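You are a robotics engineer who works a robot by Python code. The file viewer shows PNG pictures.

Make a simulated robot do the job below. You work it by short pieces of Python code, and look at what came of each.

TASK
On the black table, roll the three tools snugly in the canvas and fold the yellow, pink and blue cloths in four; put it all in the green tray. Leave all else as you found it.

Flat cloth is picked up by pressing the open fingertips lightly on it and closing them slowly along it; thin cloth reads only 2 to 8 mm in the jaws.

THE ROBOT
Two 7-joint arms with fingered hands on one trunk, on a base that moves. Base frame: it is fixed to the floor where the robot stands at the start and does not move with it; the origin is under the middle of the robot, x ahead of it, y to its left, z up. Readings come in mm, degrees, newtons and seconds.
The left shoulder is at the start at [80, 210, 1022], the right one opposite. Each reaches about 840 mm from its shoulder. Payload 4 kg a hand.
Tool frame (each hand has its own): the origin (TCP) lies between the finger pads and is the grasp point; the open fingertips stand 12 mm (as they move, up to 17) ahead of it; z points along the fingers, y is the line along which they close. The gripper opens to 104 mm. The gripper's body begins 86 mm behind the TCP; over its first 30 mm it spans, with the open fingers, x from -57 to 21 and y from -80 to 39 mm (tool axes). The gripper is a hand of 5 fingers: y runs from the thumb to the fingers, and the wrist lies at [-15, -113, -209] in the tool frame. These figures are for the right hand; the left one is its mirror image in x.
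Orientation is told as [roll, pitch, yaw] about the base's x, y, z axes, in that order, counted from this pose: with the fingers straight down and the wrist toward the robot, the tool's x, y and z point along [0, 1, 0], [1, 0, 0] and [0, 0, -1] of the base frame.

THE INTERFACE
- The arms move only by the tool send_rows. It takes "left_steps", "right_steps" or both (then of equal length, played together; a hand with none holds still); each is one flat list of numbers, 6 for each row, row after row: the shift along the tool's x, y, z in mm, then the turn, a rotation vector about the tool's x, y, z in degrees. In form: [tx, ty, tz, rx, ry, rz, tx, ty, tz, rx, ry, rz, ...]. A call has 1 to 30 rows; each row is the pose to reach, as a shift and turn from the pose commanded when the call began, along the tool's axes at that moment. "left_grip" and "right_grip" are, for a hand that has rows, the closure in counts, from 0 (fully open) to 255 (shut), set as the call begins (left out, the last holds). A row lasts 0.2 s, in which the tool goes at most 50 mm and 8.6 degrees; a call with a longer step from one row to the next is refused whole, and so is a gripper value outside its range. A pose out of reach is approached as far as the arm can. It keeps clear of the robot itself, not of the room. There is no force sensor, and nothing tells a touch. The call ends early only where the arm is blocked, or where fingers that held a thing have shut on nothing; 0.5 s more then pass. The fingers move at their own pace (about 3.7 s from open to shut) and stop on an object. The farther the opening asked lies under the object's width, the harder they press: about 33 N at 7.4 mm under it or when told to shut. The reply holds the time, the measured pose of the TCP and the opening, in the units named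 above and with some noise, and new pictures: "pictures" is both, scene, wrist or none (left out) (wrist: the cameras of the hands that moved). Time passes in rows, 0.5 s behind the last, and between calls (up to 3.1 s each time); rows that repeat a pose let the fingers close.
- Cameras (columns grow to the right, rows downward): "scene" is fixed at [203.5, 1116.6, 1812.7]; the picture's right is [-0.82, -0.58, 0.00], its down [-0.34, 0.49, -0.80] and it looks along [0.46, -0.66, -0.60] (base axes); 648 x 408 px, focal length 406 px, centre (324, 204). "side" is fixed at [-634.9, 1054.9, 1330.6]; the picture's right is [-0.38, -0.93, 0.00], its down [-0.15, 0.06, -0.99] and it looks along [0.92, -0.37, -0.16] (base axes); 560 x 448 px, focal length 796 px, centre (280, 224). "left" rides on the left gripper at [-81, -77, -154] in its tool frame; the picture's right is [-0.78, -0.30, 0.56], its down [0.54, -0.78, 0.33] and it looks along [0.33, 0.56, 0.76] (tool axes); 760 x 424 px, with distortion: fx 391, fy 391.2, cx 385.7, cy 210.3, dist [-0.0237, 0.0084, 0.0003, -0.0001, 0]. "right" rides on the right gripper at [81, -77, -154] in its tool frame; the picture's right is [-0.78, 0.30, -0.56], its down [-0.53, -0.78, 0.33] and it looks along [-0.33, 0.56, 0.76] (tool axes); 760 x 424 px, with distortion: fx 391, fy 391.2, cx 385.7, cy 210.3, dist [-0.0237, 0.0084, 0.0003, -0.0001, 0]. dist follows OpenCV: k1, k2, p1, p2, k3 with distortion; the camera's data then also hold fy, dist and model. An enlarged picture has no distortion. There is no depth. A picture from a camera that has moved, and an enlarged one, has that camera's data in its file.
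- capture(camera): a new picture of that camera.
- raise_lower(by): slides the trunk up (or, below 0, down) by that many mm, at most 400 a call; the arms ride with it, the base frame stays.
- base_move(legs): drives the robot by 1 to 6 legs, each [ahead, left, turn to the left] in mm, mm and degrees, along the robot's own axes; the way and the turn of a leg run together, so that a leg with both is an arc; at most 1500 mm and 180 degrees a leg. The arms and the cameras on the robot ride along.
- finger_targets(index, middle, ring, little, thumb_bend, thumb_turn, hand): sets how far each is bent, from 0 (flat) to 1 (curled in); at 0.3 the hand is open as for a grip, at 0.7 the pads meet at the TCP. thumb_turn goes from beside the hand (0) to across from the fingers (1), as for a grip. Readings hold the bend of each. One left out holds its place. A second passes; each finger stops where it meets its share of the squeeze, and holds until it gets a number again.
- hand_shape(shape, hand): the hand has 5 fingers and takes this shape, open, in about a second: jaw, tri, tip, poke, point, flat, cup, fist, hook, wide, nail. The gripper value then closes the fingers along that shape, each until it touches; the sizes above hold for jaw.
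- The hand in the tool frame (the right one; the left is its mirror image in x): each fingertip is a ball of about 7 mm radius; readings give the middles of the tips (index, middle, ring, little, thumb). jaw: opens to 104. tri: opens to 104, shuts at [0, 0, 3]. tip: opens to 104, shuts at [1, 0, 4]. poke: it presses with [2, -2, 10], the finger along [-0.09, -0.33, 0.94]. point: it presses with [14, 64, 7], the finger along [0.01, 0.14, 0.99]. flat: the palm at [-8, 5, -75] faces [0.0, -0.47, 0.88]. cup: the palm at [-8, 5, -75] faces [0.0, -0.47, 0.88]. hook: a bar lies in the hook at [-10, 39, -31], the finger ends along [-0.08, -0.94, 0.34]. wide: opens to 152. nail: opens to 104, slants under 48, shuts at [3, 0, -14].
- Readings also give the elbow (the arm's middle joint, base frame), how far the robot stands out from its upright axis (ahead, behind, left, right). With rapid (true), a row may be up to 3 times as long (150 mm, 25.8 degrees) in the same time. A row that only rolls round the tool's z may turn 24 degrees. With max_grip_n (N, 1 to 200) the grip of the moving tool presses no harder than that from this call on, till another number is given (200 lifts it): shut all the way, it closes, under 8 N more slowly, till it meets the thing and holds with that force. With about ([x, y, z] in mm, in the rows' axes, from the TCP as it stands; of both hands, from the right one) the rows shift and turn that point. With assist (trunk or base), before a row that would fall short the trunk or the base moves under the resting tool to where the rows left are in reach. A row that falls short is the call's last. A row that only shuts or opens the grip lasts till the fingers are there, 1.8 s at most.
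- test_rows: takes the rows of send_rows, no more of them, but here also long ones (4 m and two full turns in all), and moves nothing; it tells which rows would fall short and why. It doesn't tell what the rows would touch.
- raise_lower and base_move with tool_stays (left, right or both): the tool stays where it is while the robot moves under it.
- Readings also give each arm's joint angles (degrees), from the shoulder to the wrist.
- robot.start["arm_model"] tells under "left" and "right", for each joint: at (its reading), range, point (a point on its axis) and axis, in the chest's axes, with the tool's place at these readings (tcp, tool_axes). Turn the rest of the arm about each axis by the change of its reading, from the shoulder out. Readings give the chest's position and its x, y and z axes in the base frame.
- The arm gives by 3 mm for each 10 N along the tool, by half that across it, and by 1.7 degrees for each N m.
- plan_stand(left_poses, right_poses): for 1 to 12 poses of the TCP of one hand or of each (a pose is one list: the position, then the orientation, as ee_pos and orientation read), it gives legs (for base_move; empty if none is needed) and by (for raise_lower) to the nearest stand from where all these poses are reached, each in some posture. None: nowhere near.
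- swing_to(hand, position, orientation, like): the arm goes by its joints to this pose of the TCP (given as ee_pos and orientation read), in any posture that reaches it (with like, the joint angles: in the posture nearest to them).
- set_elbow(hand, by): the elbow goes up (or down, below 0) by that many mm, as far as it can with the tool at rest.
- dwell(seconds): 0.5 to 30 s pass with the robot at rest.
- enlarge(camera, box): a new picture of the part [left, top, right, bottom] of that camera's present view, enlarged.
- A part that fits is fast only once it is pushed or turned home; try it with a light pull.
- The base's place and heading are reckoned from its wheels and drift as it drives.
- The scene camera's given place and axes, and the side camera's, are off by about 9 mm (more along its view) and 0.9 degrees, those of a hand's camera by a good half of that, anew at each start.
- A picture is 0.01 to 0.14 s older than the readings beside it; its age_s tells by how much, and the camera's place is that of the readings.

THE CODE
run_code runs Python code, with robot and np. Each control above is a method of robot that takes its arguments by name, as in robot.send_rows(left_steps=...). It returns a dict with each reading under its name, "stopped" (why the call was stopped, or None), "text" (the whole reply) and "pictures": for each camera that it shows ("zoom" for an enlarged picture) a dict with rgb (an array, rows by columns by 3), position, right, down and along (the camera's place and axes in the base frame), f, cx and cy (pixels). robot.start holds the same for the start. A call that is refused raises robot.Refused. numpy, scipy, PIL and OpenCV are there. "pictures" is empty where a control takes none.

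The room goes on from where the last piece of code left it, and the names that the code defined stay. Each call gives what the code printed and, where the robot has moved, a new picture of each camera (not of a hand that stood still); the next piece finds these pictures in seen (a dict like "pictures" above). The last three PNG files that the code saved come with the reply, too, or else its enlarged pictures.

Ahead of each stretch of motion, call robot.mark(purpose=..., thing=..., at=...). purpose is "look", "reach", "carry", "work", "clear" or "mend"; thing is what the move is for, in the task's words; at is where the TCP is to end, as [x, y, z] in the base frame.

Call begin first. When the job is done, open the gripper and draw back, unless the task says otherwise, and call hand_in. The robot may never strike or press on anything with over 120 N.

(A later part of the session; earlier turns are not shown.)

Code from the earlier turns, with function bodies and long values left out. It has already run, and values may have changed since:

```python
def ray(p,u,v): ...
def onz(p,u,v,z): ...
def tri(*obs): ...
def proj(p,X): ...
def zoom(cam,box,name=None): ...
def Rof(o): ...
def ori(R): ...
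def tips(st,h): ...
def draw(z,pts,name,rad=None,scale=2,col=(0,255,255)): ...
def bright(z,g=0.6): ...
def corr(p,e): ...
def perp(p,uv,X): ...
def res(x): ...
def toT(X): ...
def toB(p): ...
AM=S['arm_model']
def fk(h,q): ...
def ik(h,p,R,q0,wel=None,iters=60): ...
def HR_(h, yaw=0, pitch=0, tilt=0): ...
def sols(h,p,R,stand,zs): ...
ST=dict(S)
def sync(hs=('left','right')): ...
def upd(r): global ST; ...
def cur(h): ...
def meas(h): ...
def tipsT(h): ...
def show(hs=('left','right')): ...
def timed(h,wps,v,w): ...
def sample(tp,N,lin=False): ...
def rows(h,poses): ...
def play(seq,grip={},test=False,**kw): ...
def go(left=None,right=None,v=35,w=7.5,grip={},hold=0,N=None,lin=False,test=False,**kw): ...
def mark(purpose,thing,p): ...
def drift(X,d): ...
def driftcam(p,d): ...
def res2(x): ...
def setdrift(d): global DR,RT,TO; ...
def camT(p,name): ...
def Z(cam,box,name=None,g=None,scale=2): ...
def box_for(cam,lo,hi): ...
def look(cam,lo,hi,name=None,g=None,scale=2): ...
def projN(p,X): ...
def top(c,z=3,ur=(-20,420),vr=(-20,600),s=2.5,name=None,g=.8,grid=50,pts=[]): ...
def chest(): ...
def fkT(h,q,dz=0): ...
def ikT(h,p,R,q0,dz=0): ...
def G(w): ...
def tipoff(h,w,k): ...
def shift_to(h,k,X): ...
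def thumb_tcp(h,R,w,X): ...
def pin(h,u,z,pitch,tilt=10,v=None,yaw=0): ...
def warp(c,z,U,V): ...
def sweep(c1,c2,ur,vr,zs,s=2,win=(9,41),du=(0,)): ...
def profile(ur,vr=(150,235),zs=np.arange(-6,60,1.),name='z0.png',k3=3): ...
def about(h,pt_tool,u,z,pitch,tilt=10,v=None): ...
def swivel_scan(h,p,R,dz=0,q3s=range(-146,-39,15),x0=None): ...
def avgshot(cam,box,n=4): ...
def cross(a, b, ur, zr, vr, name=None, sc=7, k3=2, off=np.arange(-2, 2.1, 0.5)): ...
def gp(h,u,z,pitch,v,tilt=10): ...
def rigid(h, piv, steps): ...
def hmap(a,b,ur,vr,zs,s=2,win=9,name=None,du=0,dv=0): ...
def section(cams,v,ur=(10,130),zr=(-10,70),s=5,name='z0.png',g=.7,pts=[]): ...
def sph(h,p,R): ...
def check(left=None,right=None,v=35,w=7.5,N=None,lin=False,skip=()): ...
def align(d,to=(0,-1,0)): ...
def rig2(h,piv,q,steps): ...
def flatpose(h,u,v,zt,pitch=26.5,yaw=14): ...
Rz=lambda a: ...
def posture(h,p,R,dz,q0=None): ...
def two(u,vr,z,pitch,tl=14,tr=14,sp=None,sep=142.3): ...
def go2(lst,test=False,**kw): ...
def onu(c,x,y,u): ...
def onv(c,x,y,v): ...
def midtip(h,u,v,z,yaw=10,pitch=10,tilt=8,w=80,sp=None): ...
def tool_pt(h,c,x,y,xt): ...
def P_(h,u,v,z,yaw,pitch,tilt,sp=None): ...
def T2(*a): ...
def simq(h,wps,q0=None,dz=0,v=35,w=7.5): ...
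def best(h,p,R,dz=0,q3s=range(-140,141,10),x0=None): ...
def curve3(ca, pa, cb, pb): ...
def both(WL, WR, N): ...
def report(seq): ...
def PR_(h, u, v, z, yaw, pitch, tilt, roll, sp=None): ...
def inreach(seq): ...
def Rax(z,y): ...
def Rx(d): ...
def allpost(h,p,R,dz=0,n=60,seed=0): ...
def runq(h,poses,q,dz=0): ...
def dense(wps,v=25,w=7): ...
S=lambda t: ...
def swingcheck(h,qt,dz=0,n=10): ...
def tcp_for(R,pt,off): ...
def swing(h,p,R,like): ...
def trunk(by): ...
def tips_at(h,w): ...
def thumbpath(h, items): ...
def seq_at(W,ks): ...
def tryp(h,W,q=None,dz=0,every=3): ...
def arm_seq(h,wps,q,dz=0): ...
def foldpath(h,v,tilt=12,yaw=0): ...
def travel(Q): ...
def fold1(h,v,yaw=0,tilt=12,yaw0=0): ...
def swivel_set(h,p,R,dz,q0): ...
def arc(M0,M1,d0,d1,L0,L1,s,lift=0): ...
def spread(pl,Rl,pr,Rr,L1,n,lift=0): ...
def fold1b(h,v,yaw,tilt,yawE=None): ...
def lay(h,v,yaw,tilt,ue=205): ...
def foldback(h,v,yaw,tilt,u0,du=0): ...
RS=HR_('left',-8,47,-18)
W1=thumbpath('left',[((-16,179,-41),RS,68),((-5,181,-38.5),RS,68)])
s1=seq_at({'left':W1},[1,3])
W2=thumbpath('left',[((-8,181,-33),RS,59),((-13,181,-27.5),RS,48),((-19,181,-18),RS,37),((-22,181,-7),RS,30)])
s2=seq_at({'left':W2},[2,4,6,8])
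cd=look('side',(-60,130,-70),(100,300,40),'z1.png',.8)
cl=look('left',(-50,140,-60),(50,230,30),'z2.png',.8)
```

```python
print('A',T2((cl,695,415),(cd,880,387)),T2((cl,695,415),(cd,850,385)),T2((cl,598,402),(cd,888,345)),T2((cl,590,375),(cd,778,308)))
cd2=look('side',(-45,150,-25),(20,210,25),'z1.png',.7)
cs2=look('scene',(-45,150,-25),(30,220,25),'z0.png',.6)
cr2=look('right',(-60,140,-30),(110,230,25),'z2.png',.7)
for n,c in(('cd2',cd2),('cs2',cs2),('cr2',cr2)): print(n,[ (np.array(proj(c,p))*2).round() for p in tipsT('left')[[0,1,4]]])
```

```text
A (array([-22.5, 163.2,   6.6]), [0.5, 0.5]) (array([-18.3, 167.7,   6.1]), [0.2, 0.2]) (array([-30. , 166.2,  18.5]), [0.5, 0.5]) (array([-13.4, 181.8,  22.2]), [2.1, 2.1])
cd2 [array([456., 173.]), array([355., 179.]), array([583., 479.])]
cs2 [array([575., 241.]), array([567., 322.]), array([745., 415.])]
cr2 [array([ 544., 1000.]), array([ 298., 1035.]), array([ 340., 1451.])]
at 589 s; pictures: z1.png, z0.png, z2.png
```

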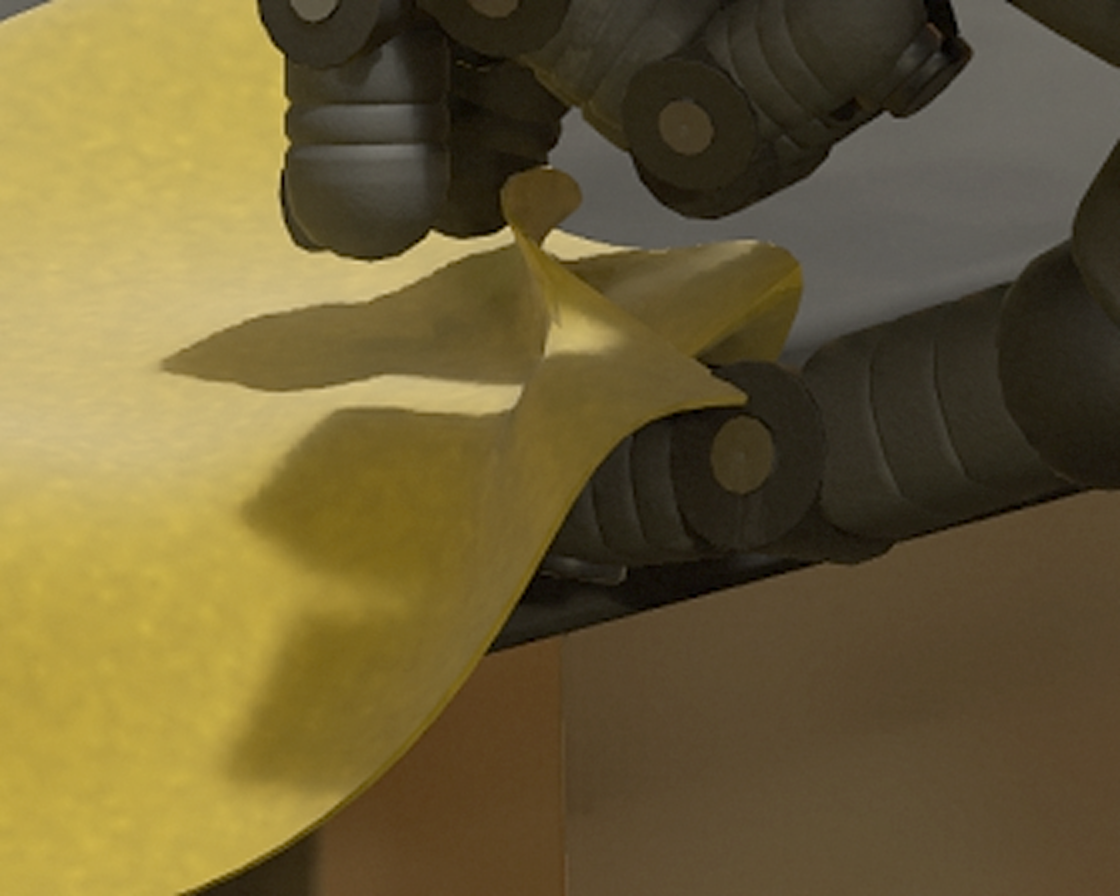

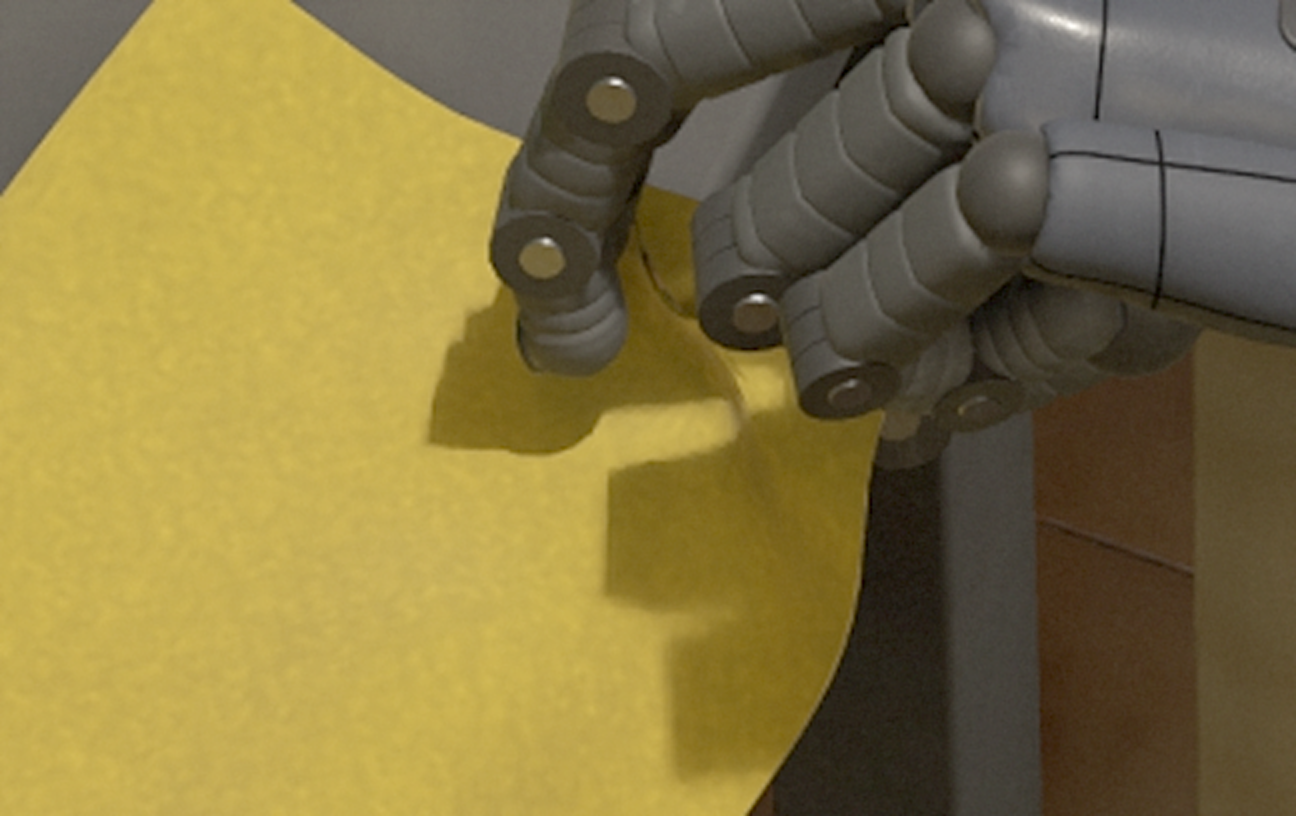

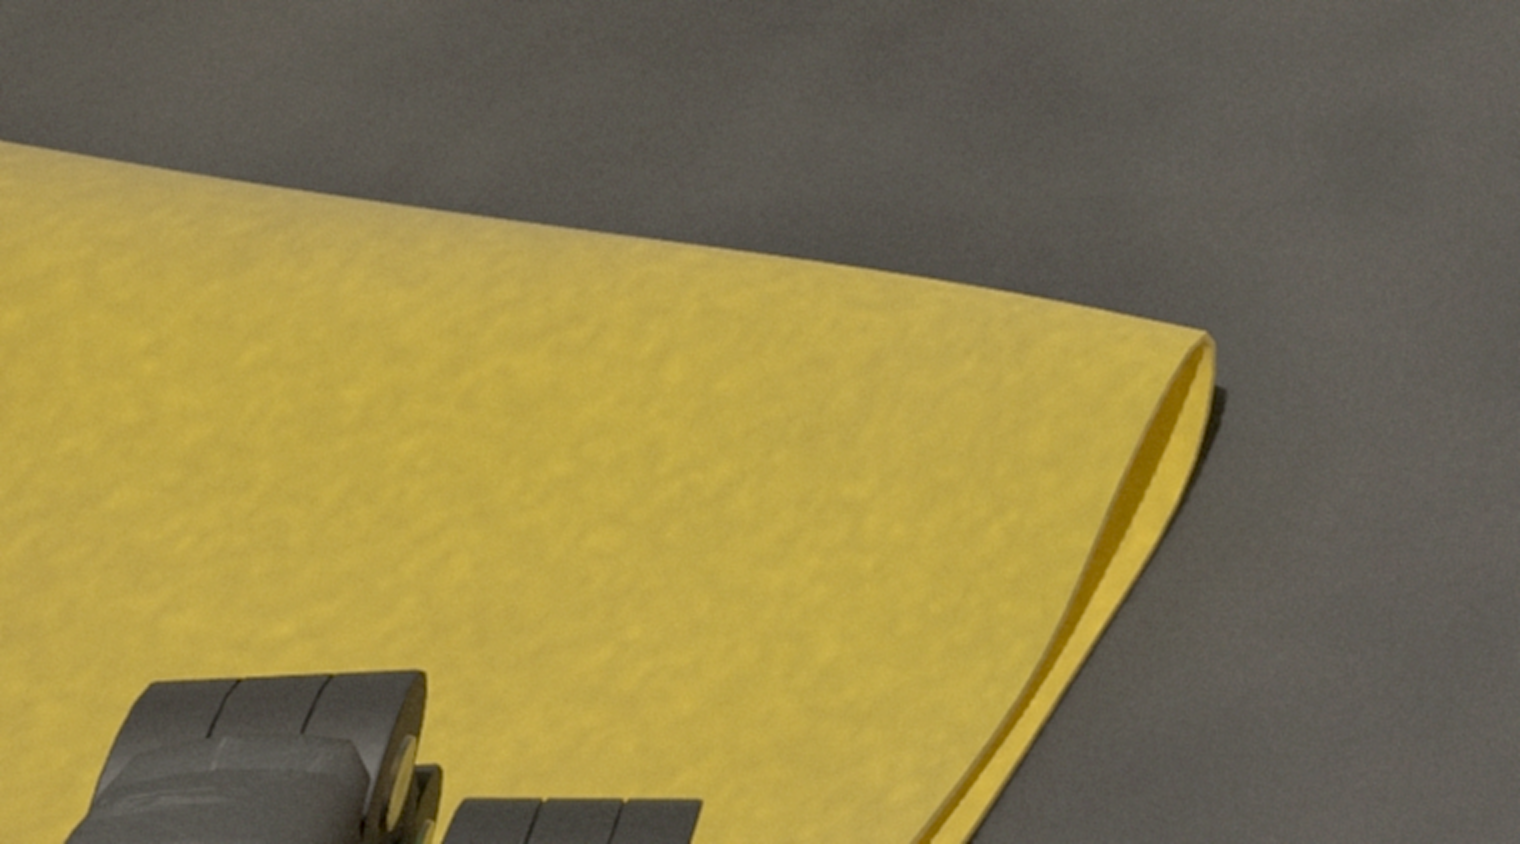

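```python
cs=look('scene',(-60,130,-50),(130,460,30),'z0.png',.7)
cd=look('side',(-60,150,-60),(100,450,30),'z1.png',.8)
top(cs,4,(-60,140),(130,460),4,'z2.png',grid=20)
for v in (175,182,190,197): print(v,onv(cd2,745/2,402/2,v).round(1),onv(cd2,620/2,440/2,v).round(1),onv(cd2,545/2,175/2,v).round(1))
print(curve3(cs2,[(878,420),(865,520),(858,600),(820,700),(750,810)],cd2,[(745,402),(680,410),(620,440),(560,520),(480,650),(420,730),(350,800),(260,860),(180,893)]))
```

```text
175 [-35.1 175.    8.9] [-14.9 175.   -0.8] [ -3.2 175.   20.4]
182 [-45.5 182.   13.7] [-25.6 182.    4.1] [-13.9 182.   25.1]
190 [-57.5 190.   19.2] [-37.7 190.    9.6] [-26.2 190.   30.5]
197 [-67.9 197.   24. ] [-48.4 197.   14.5] [-36.9 197.   35.2]
[[-40.0, 184.1, 11.9, 0.0], [-44.0, 197.2, 9.6, 0.0], [-46.4, 205.1, 4.1, 0.0], [-44.5, 213.9, -7.3, 0.0], [-39.6, 225.9, -17.9, 0.0]]
at 589 s; pictures: z0.png, z1.png, z2.png
```

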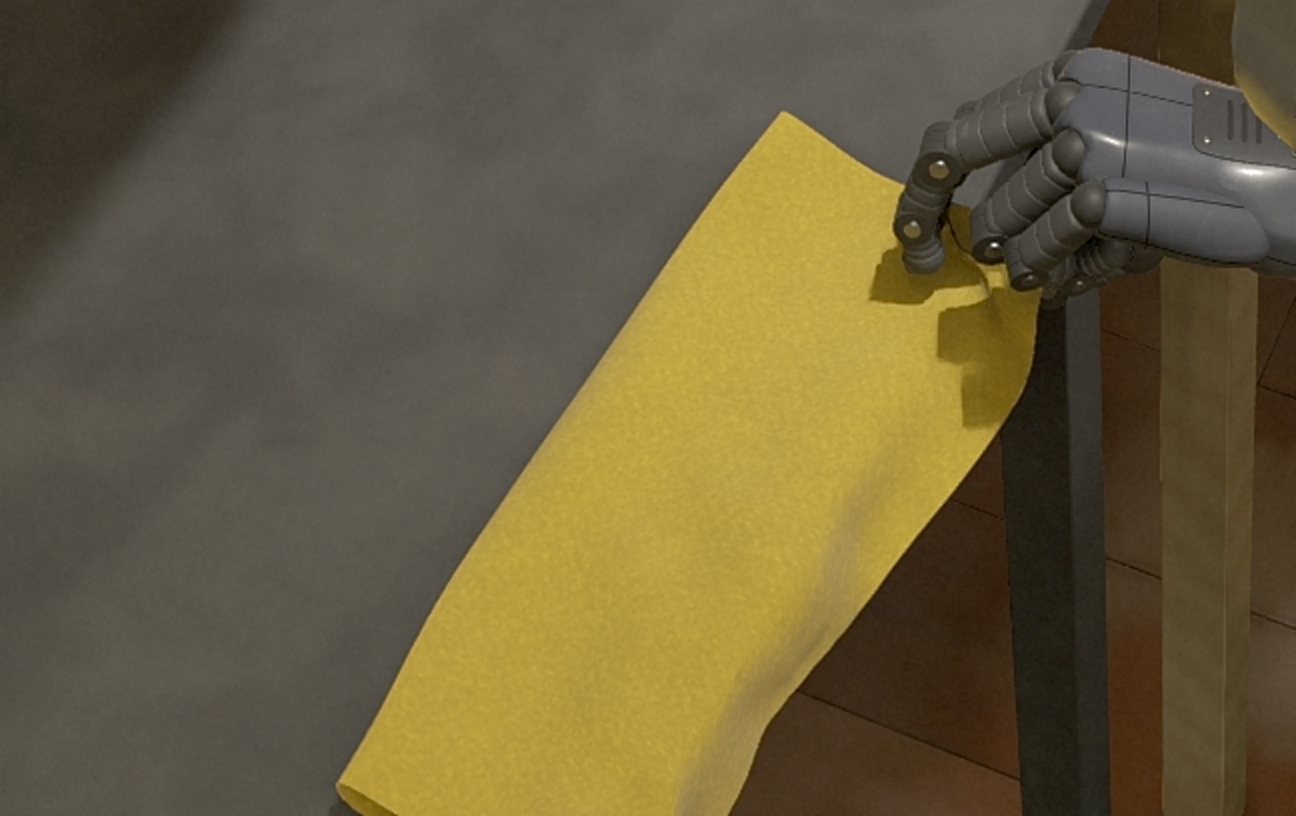

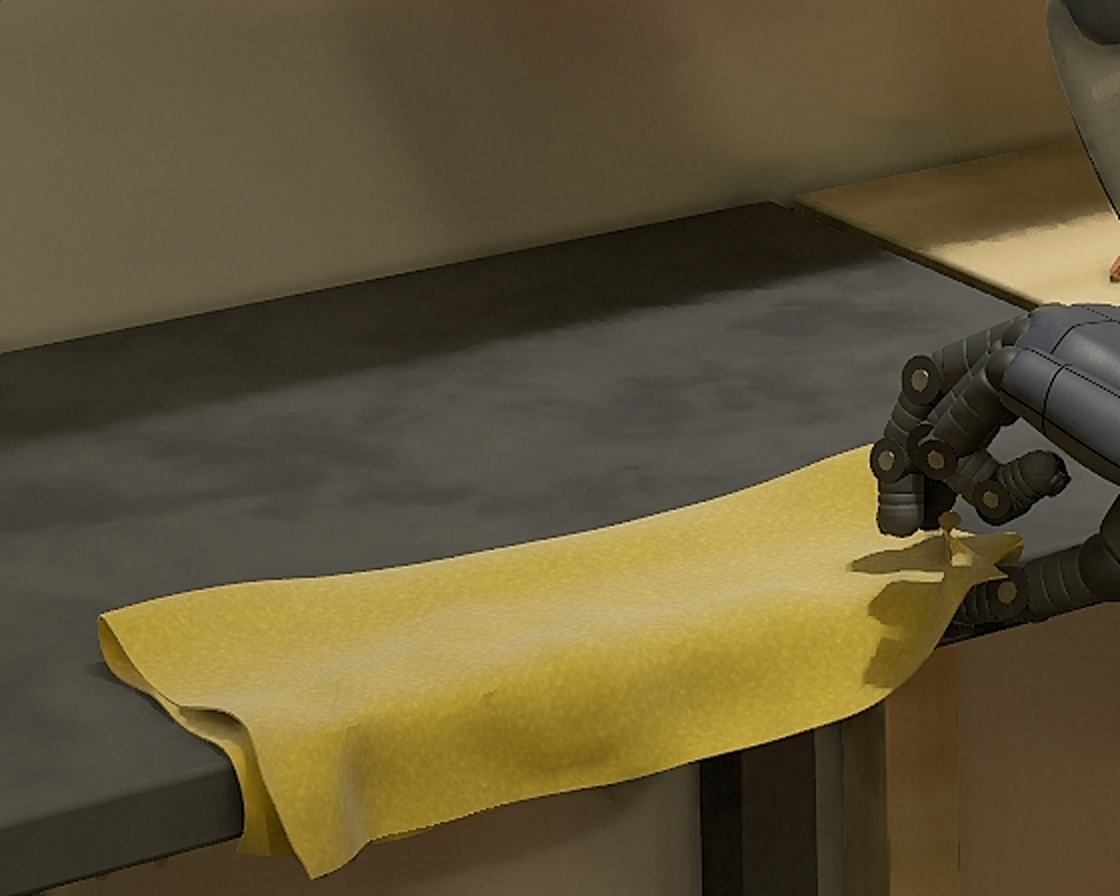

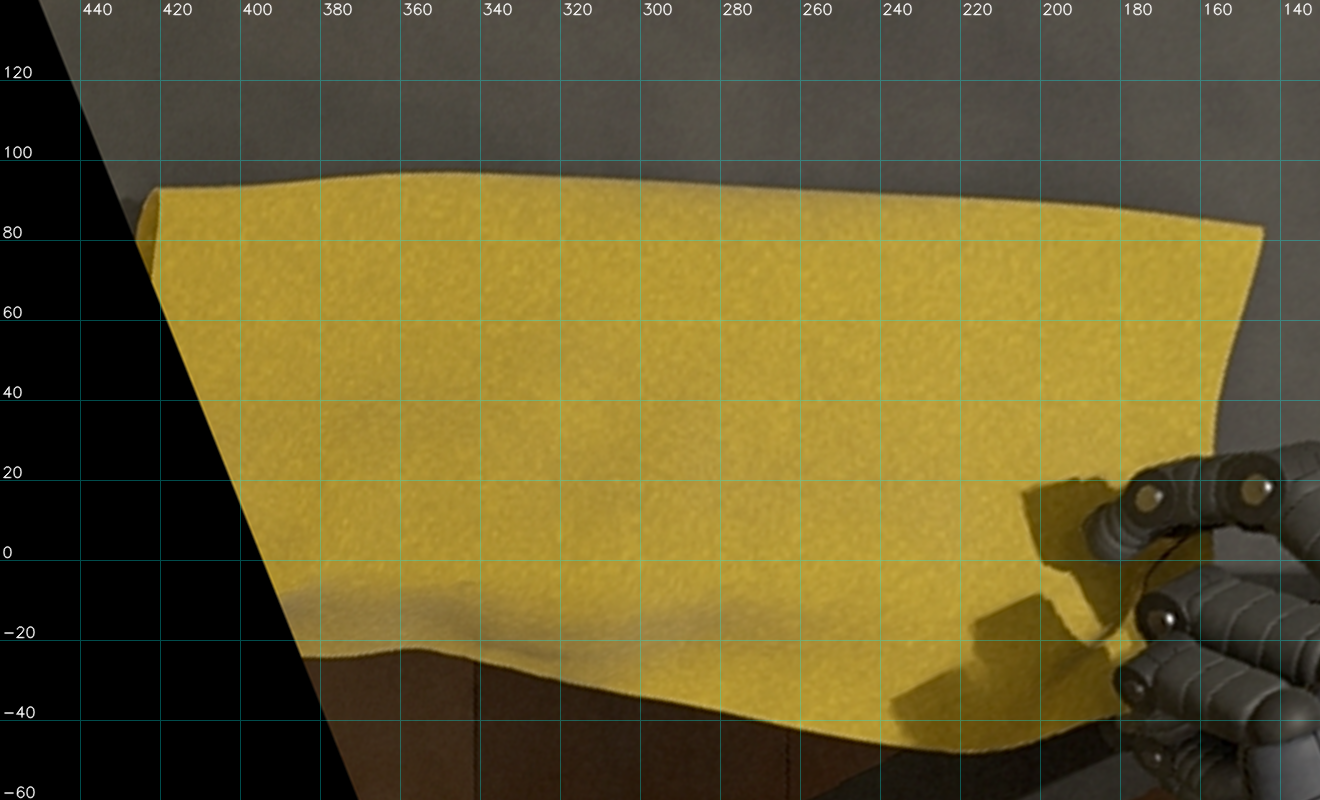

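```python
W1=thumbpath('left',[((-22,193,0),RS,20)])
s1=seq_at({'left':W1},[2]);print(inreach(s1));play(s1)
W2=thumbpath('left',[((-22,193,1),RS,0),((-22,193,1),RS,0)])
s2=seq_at({'left':W2},[4,6]);play(s2,{'left':255},max_grip_n=20)
print(tipsT('left'));show(['left'])
cs=look('scene',(-60,140,-40),(60,250,30),'z0.png',.6)
cd=look('side',(-55,150,-35),(30,230,30),'z1.png',.7)
cl=look('left',(-50,140,-60),(50,230,30),'z2.png',.8)
```

```text
True
[[ -7.5 187.7  12. ]
 [-13.3 202.7  15.8]
 [-72.6 188.4  53.5]
 [-81.4 198.3  58.2]
 [-20.7 192.5   3.6]]
left t 591.8 pos [-18.5 193.2   9. ] err [0.  0.6 0.2] rot err [ 0.1 -0.1  0.1] open 8.0 elbow [-352.  317.  250.] q [ 56. -25. -95.  41.  56.  84. -61.]
at 592 s; pictures: scene, left, side, z0.png, z1.png, z2.png
```

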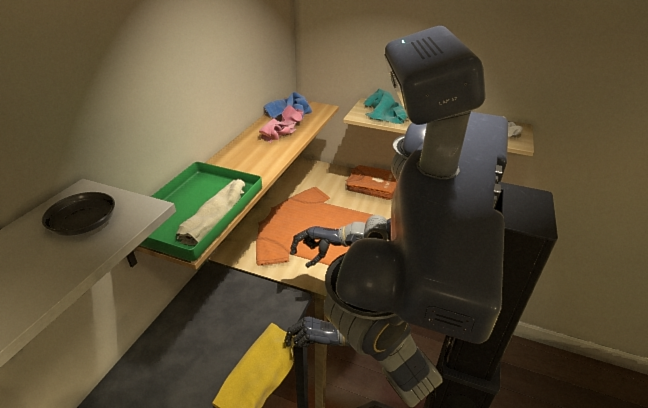

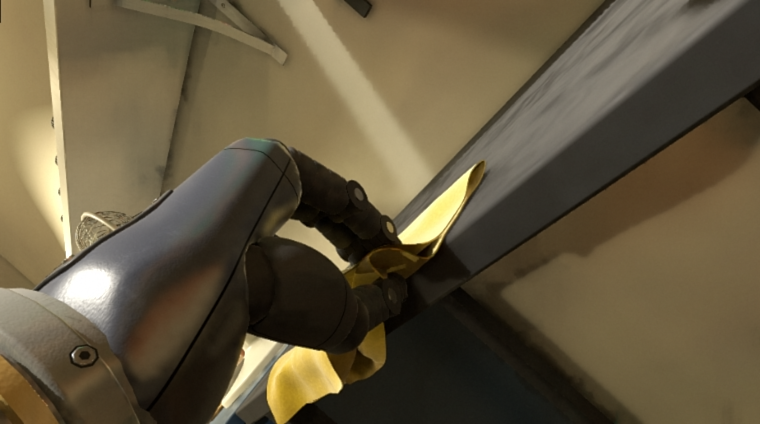

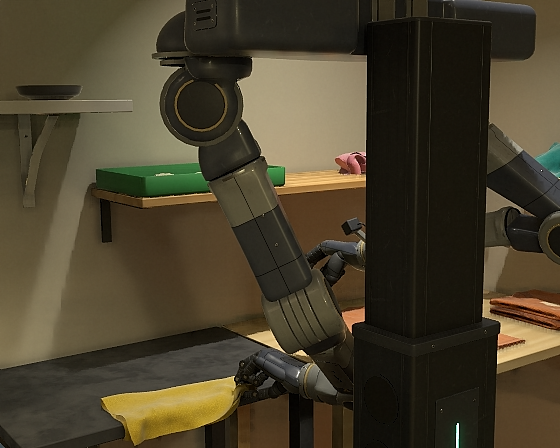

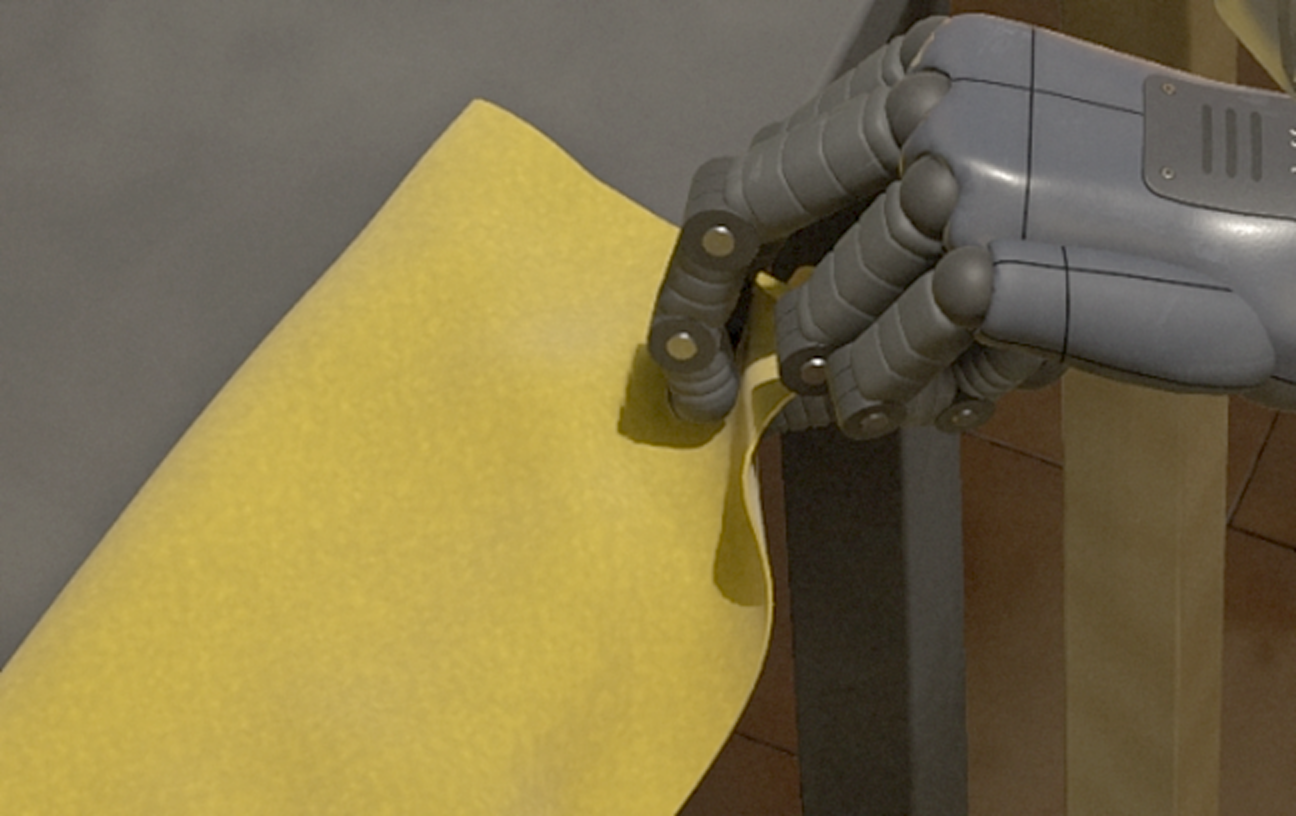

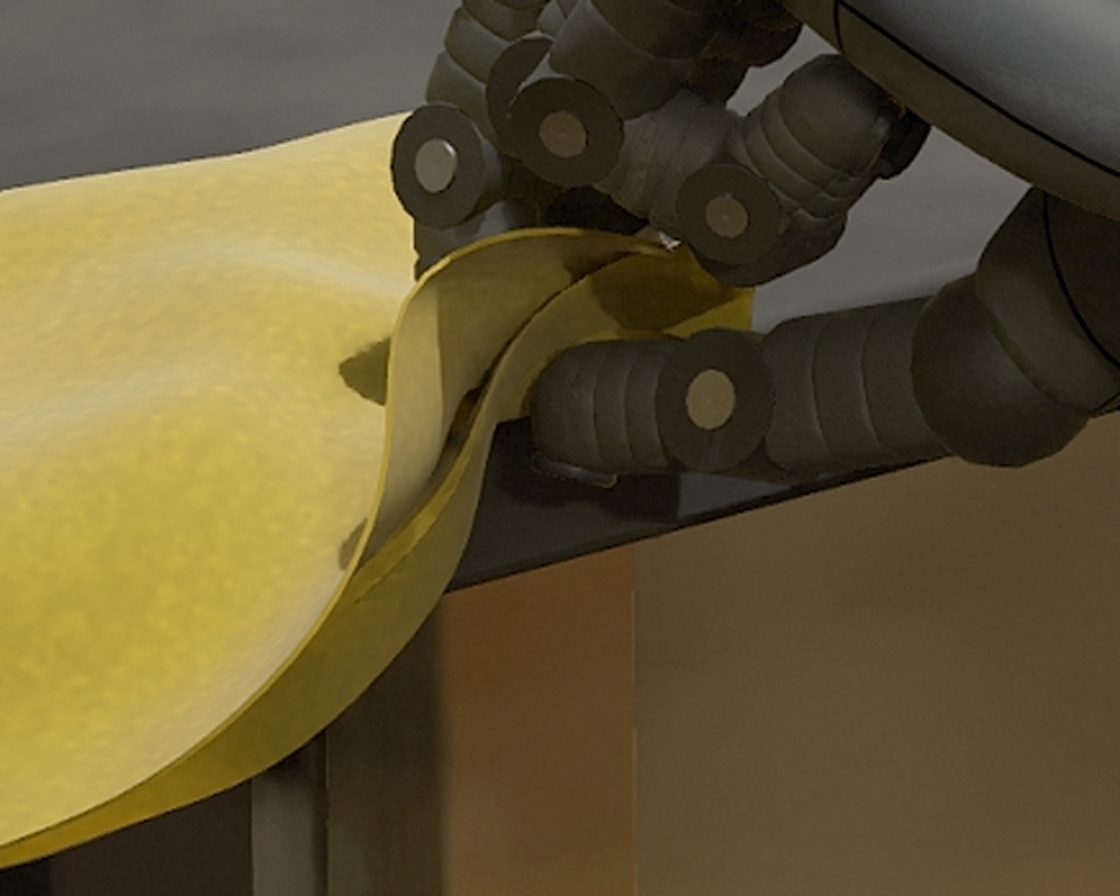

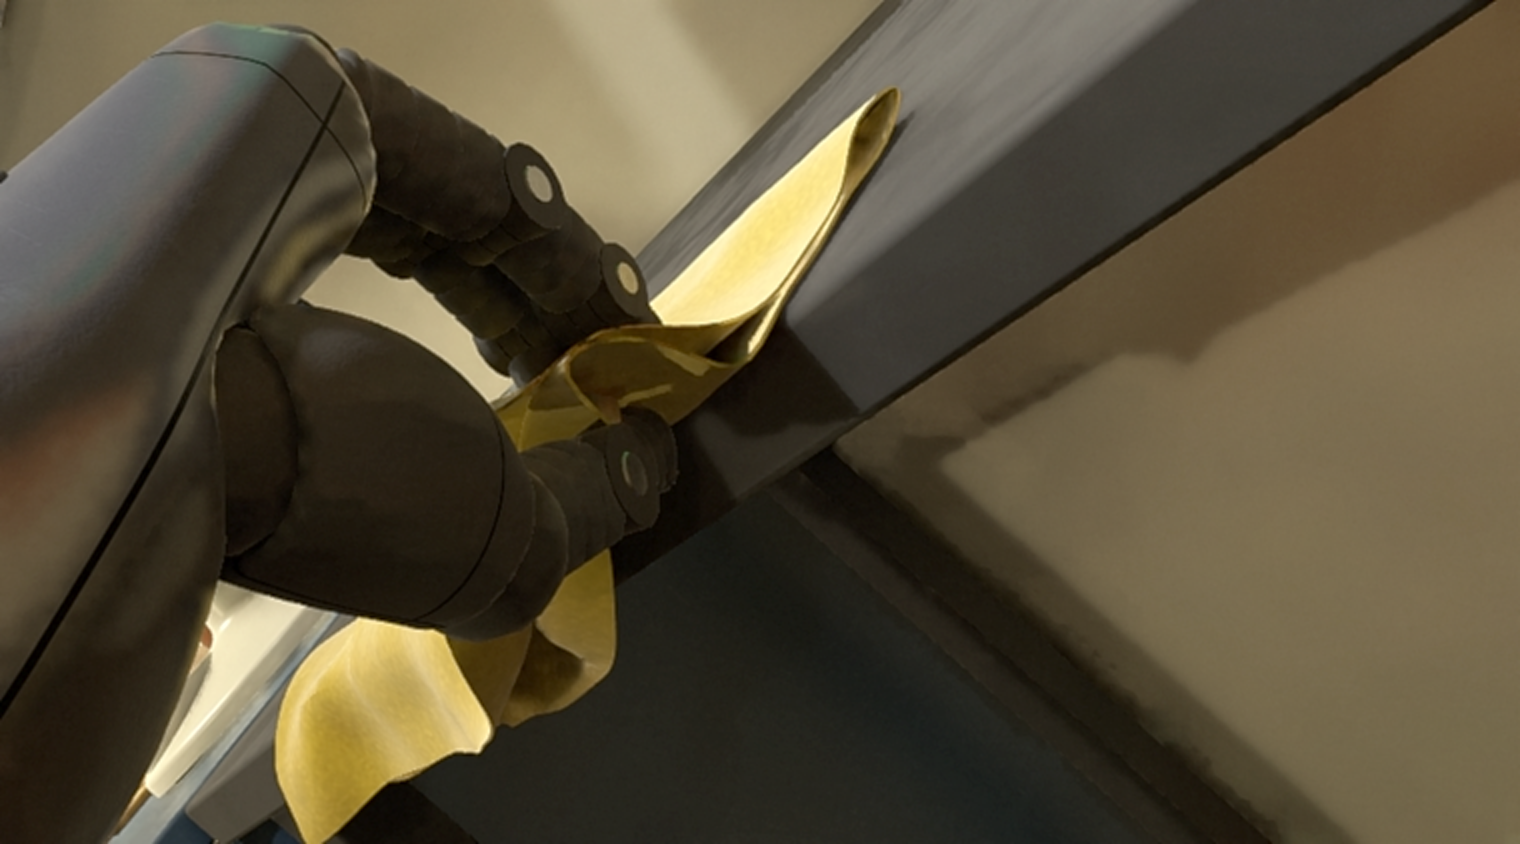

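```python
qL=np.array(ST['left_joint angles'])
for tilt in (30,40,50):
  for yaw in (0,12,24):
    W=[P_('left',-12,212,60,0,42,-6),P_('left',-14,240,130,yaw*.7,32,tilt*.45),P_('left',-35,262,205,yaw,20,tilt)]
    s=seq_at({'left':W},[4,8,13])
    print(tilt,yaw,inreach(s))
```

```text
30 0 True
30 12 True
30 24 True
40 0 True
40 12 True
40 24 True
50 0 True
50 12 True
50 24 True
at 592 s; pictures: scene, side
```

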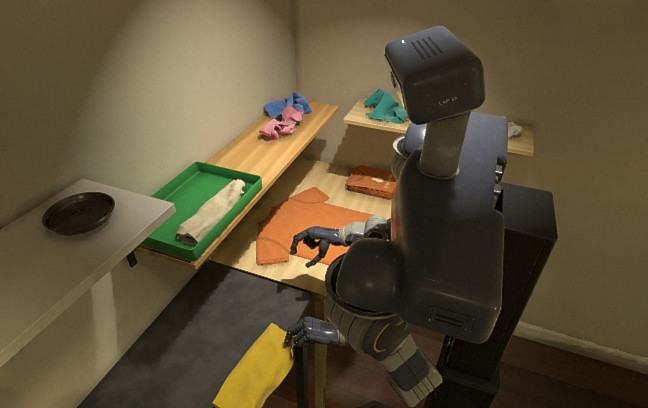

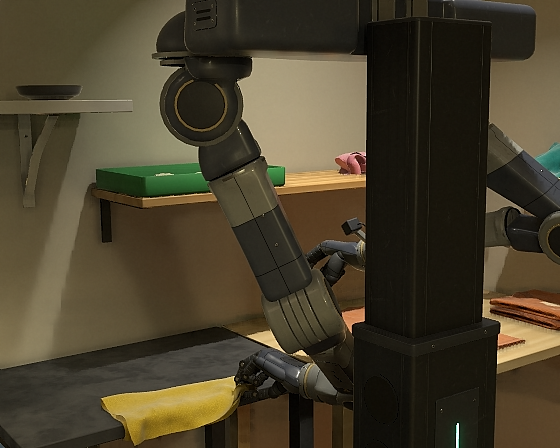

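```python
qL=np.array(ST['left_joint angles'],float);qR=np.array(ST['right_joint angles'],float)
def lift2(yaw,tilt,v=262): return [P_('left',-12,212,60,yaw*.3,42,-6),P_('left',-14,(v+218)/2,130,yaw*.8,32,tilt*.45),P_('left',-35,v,205,yaw,20,tilt)]
for yaw in (0,10,20):
    m,q1,Q=arm_seq('left',[cur('left')]+lift2(yaw,36),qL);print('lift',yaw,m,q1)
    for (vl,y2,t2) in ((285,0,45),(285,-8,45),(300,0,45),(285,8,45),(285,0,35)):
        W=[lift2(yaw,36)[-1],P_('left',-42,vl,262,y2,14,t2)]+lay('left',vl,y2,t2)+foldback('left',vl,y2,t2,205)
        m,q2,Q2=arm_seq('left',W,Q[-1]);Q2=np.array(Q2);print('   ',vl,y2,t2,m,q2,'q6',Q2[:,5].min().round(),Q2[:,5].max().round())
for (vr,y2,t2) in ((185,12,20),(185,6,25),(185,0,30),(200,12,20),(200,6,25)):
    W=[cur('right'),P_('right',-35,150,160,0,20,44),P_('right',-42,vr,262,y2,14,t2)]+lay('right',vr,y2,t2)+foldback('right',vr,y2,t2,205)
    m,q2,Q2=arm_seq('right',W,qR);Q2=np.array(Q2);print('R ',vr,y2,t2,m,q2,'q6',Q2[:,5].min().round(),Q2[:,5].max().round())
print(np.array(AM['left']['range']),np.array(AM['right']['range']))
```

```text
lift 0 (16, np.float64(0.0), 54, 22) [ 20. -48. -11. 130.  55. -44. -38.]
    285 0 45 (8, np.float64(0.0), 54, 11) [  30.  -22.   -4.   67.  109.  -67. -105.] q6 -67.0 -39.0
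    285 -8 45 (7, np.float64(0.0), 37, 13) [  37.  -26.   -9.   69.  112.  -63. -110.] q6 -63.0 -28.0
    300 0 45 (9, np.float64(0.0), 55, 11) [  28.  -21.   -1.   67.  108.  -68. -104.] q6 -70.0 -42.0
    285 8 45 (11, np.float64(0.0), 61, 15) [  24.  -17.    0.   65.  104.  -72. -101.] q6 -77.0 -49.0
    285 0 35 (4, np.float64(0.0), 45, 15) [  36.  -28.   -9.   74.  108.  -59. -112.] q6 -63.0 -31.0
lift 10 (19, np.float64(0.0), 115, 21) [  5. -39.   1. 128.  60. -51. -33.]
    285 0 45 (9, np.float64(0.0), 98, 12) [  20.  -22.   -1.   67.  115.  -63. -107.] q6 -63.0 -41.0
    285 -8 45 (7, np.float64(0.0), 78, 15) [  29.  -26.   -7.   69.  118.  -60. -112.] q6 -60.0 -30.0
    300 0 45 (10, np.float64(0.0), 97, 11) [  19.  -21.    3.   67.  114.  -65. -105.] q6 -65.0 -44.0
    285 8 45 (12, np.float64(0.0), 113, 10) [  13.  -17.    6.   65.  110.  -68. -102.] q6 -71.0 -51.0
    285 0 35 (4, np.float64(0.0), 89, 17) [  26.  -28.   -6.   74.  115.  -55. -114.] q6 -58.0 -33.0
lift 20 (22, np.float64(0.0), 131, 21) [-16. -32.  18. 124.  68. -56. -31.]
    285 0 45 (9, np.float64(0.0), 136, 13) [   8.  -22.    4.   67.  122.  -60. -109.] q6 -60.0 -40.0
    285 -8 45 (6, np.float64(0.0), 106, 16) [  20.  -26.   -4.   69.  126.  -57. -115.] q6 -57.0 -28.0
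    300 0 45 (9, np.float64(0.0), 139, 12) [   7.  -21.    7.   67.  121.  -62. -107.] q6 -62.0 -43.0
    285 8 45 (13, np.float64(0.0), 161, 11) [  -1.  -18.   13.   65.  117.  -64. -104.] q6 -64.0 -51.0
    285 0 35 (4, np.float64(0.0), 104, 19) [  17.  -27.   -4.   74.  122.  -51. -116.] q6 -55.0 -27.0
R  185 12 20 (4, np.float64(0.0), 225, 17) [-34. -26.  -2.  79.  18.  27.  -0.] q6 -64.0 27.0
R  185 6 25 (4, np.float64(0.0), 217, 15) [-26. -26.  -6.  77.  14.  30.   5.] q6 -58.0 30.0
R  185 0 30 (5, np.float64(0.0), 202, 13) [-19. -26. -10.  75.  10.  33.  10.] q6 -50.0 33.0
R  200 12 20 (6, np.float64(0.0), 214, 16) [-24. -25.  -9.  78.  11.  26.   3.] q6 -66.0 26.0
R  200 6 25 (6, np.float64(0.0), 196, 15) [-16. -25. -13.  77.   6.  29.   8.] q6 -60.0 29.0
[[-107.  107.]
 [ -66.  124.]
 [-147.  147.]
 [   2.  147.]
 [-164.  164.]
 [-115.  115.]
 [-172.  172.]] [[-107.  107.]
 [ -66.  124.]
 [-147.  147.]
 [   2.  147.]
 [-164.  164.]
 [-115.  115.]
 [-172.  172.]]
at 592 s; pictures: none, as the robot has not moved
```

```python
WL=lift2(12,36,268);WL[-1]=P_('left',-38,268,215,12,18,36)
WR=[P_('right',10,30,182,-10,23,35),P_('right',-15,48,200,-5,21,40),P_('right',-42,68,215,0,20,44)]
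s=seq_at({'left':WL,'right':WR},[4,8,14]);report(s)
if inreach(s):
    mark('work','yellow cloth',(-38,268,215))
    play(s)
show()
cs=look('scene',(-80,100,-60),(60,380,240),'z0.png',.7)
cd=look('side',(-80,100,-60),(30,380,250),'z1.png',.8)
cr=look('right',(-60,120,60),(20,300,240),'z2.png',.8)
```

```text
rows 14 span 200 235 {}
left t 595.8 pos [-38.7 268.2 215.5] err [-0.7  0.2  0.5] rot err [ 0.1 -0.1  0.2] open 3.4 elbow [-457.  368.  295.] q [ 13. -37.  -1. 130.  58. -61. -32.]
right t 595.8 pos [-41.8  67.9 215.2] err [ 0.2 -0.1  0.2] rot err [ 0.   0.1 -0. ] open 41.2 elbow [-437. -229.  420.] q [-53. -67.  28. 126. -24.   9.  94.]
at 596 s; pictures: scene, right, left, side, z0.png, z1.png, z2.png
```

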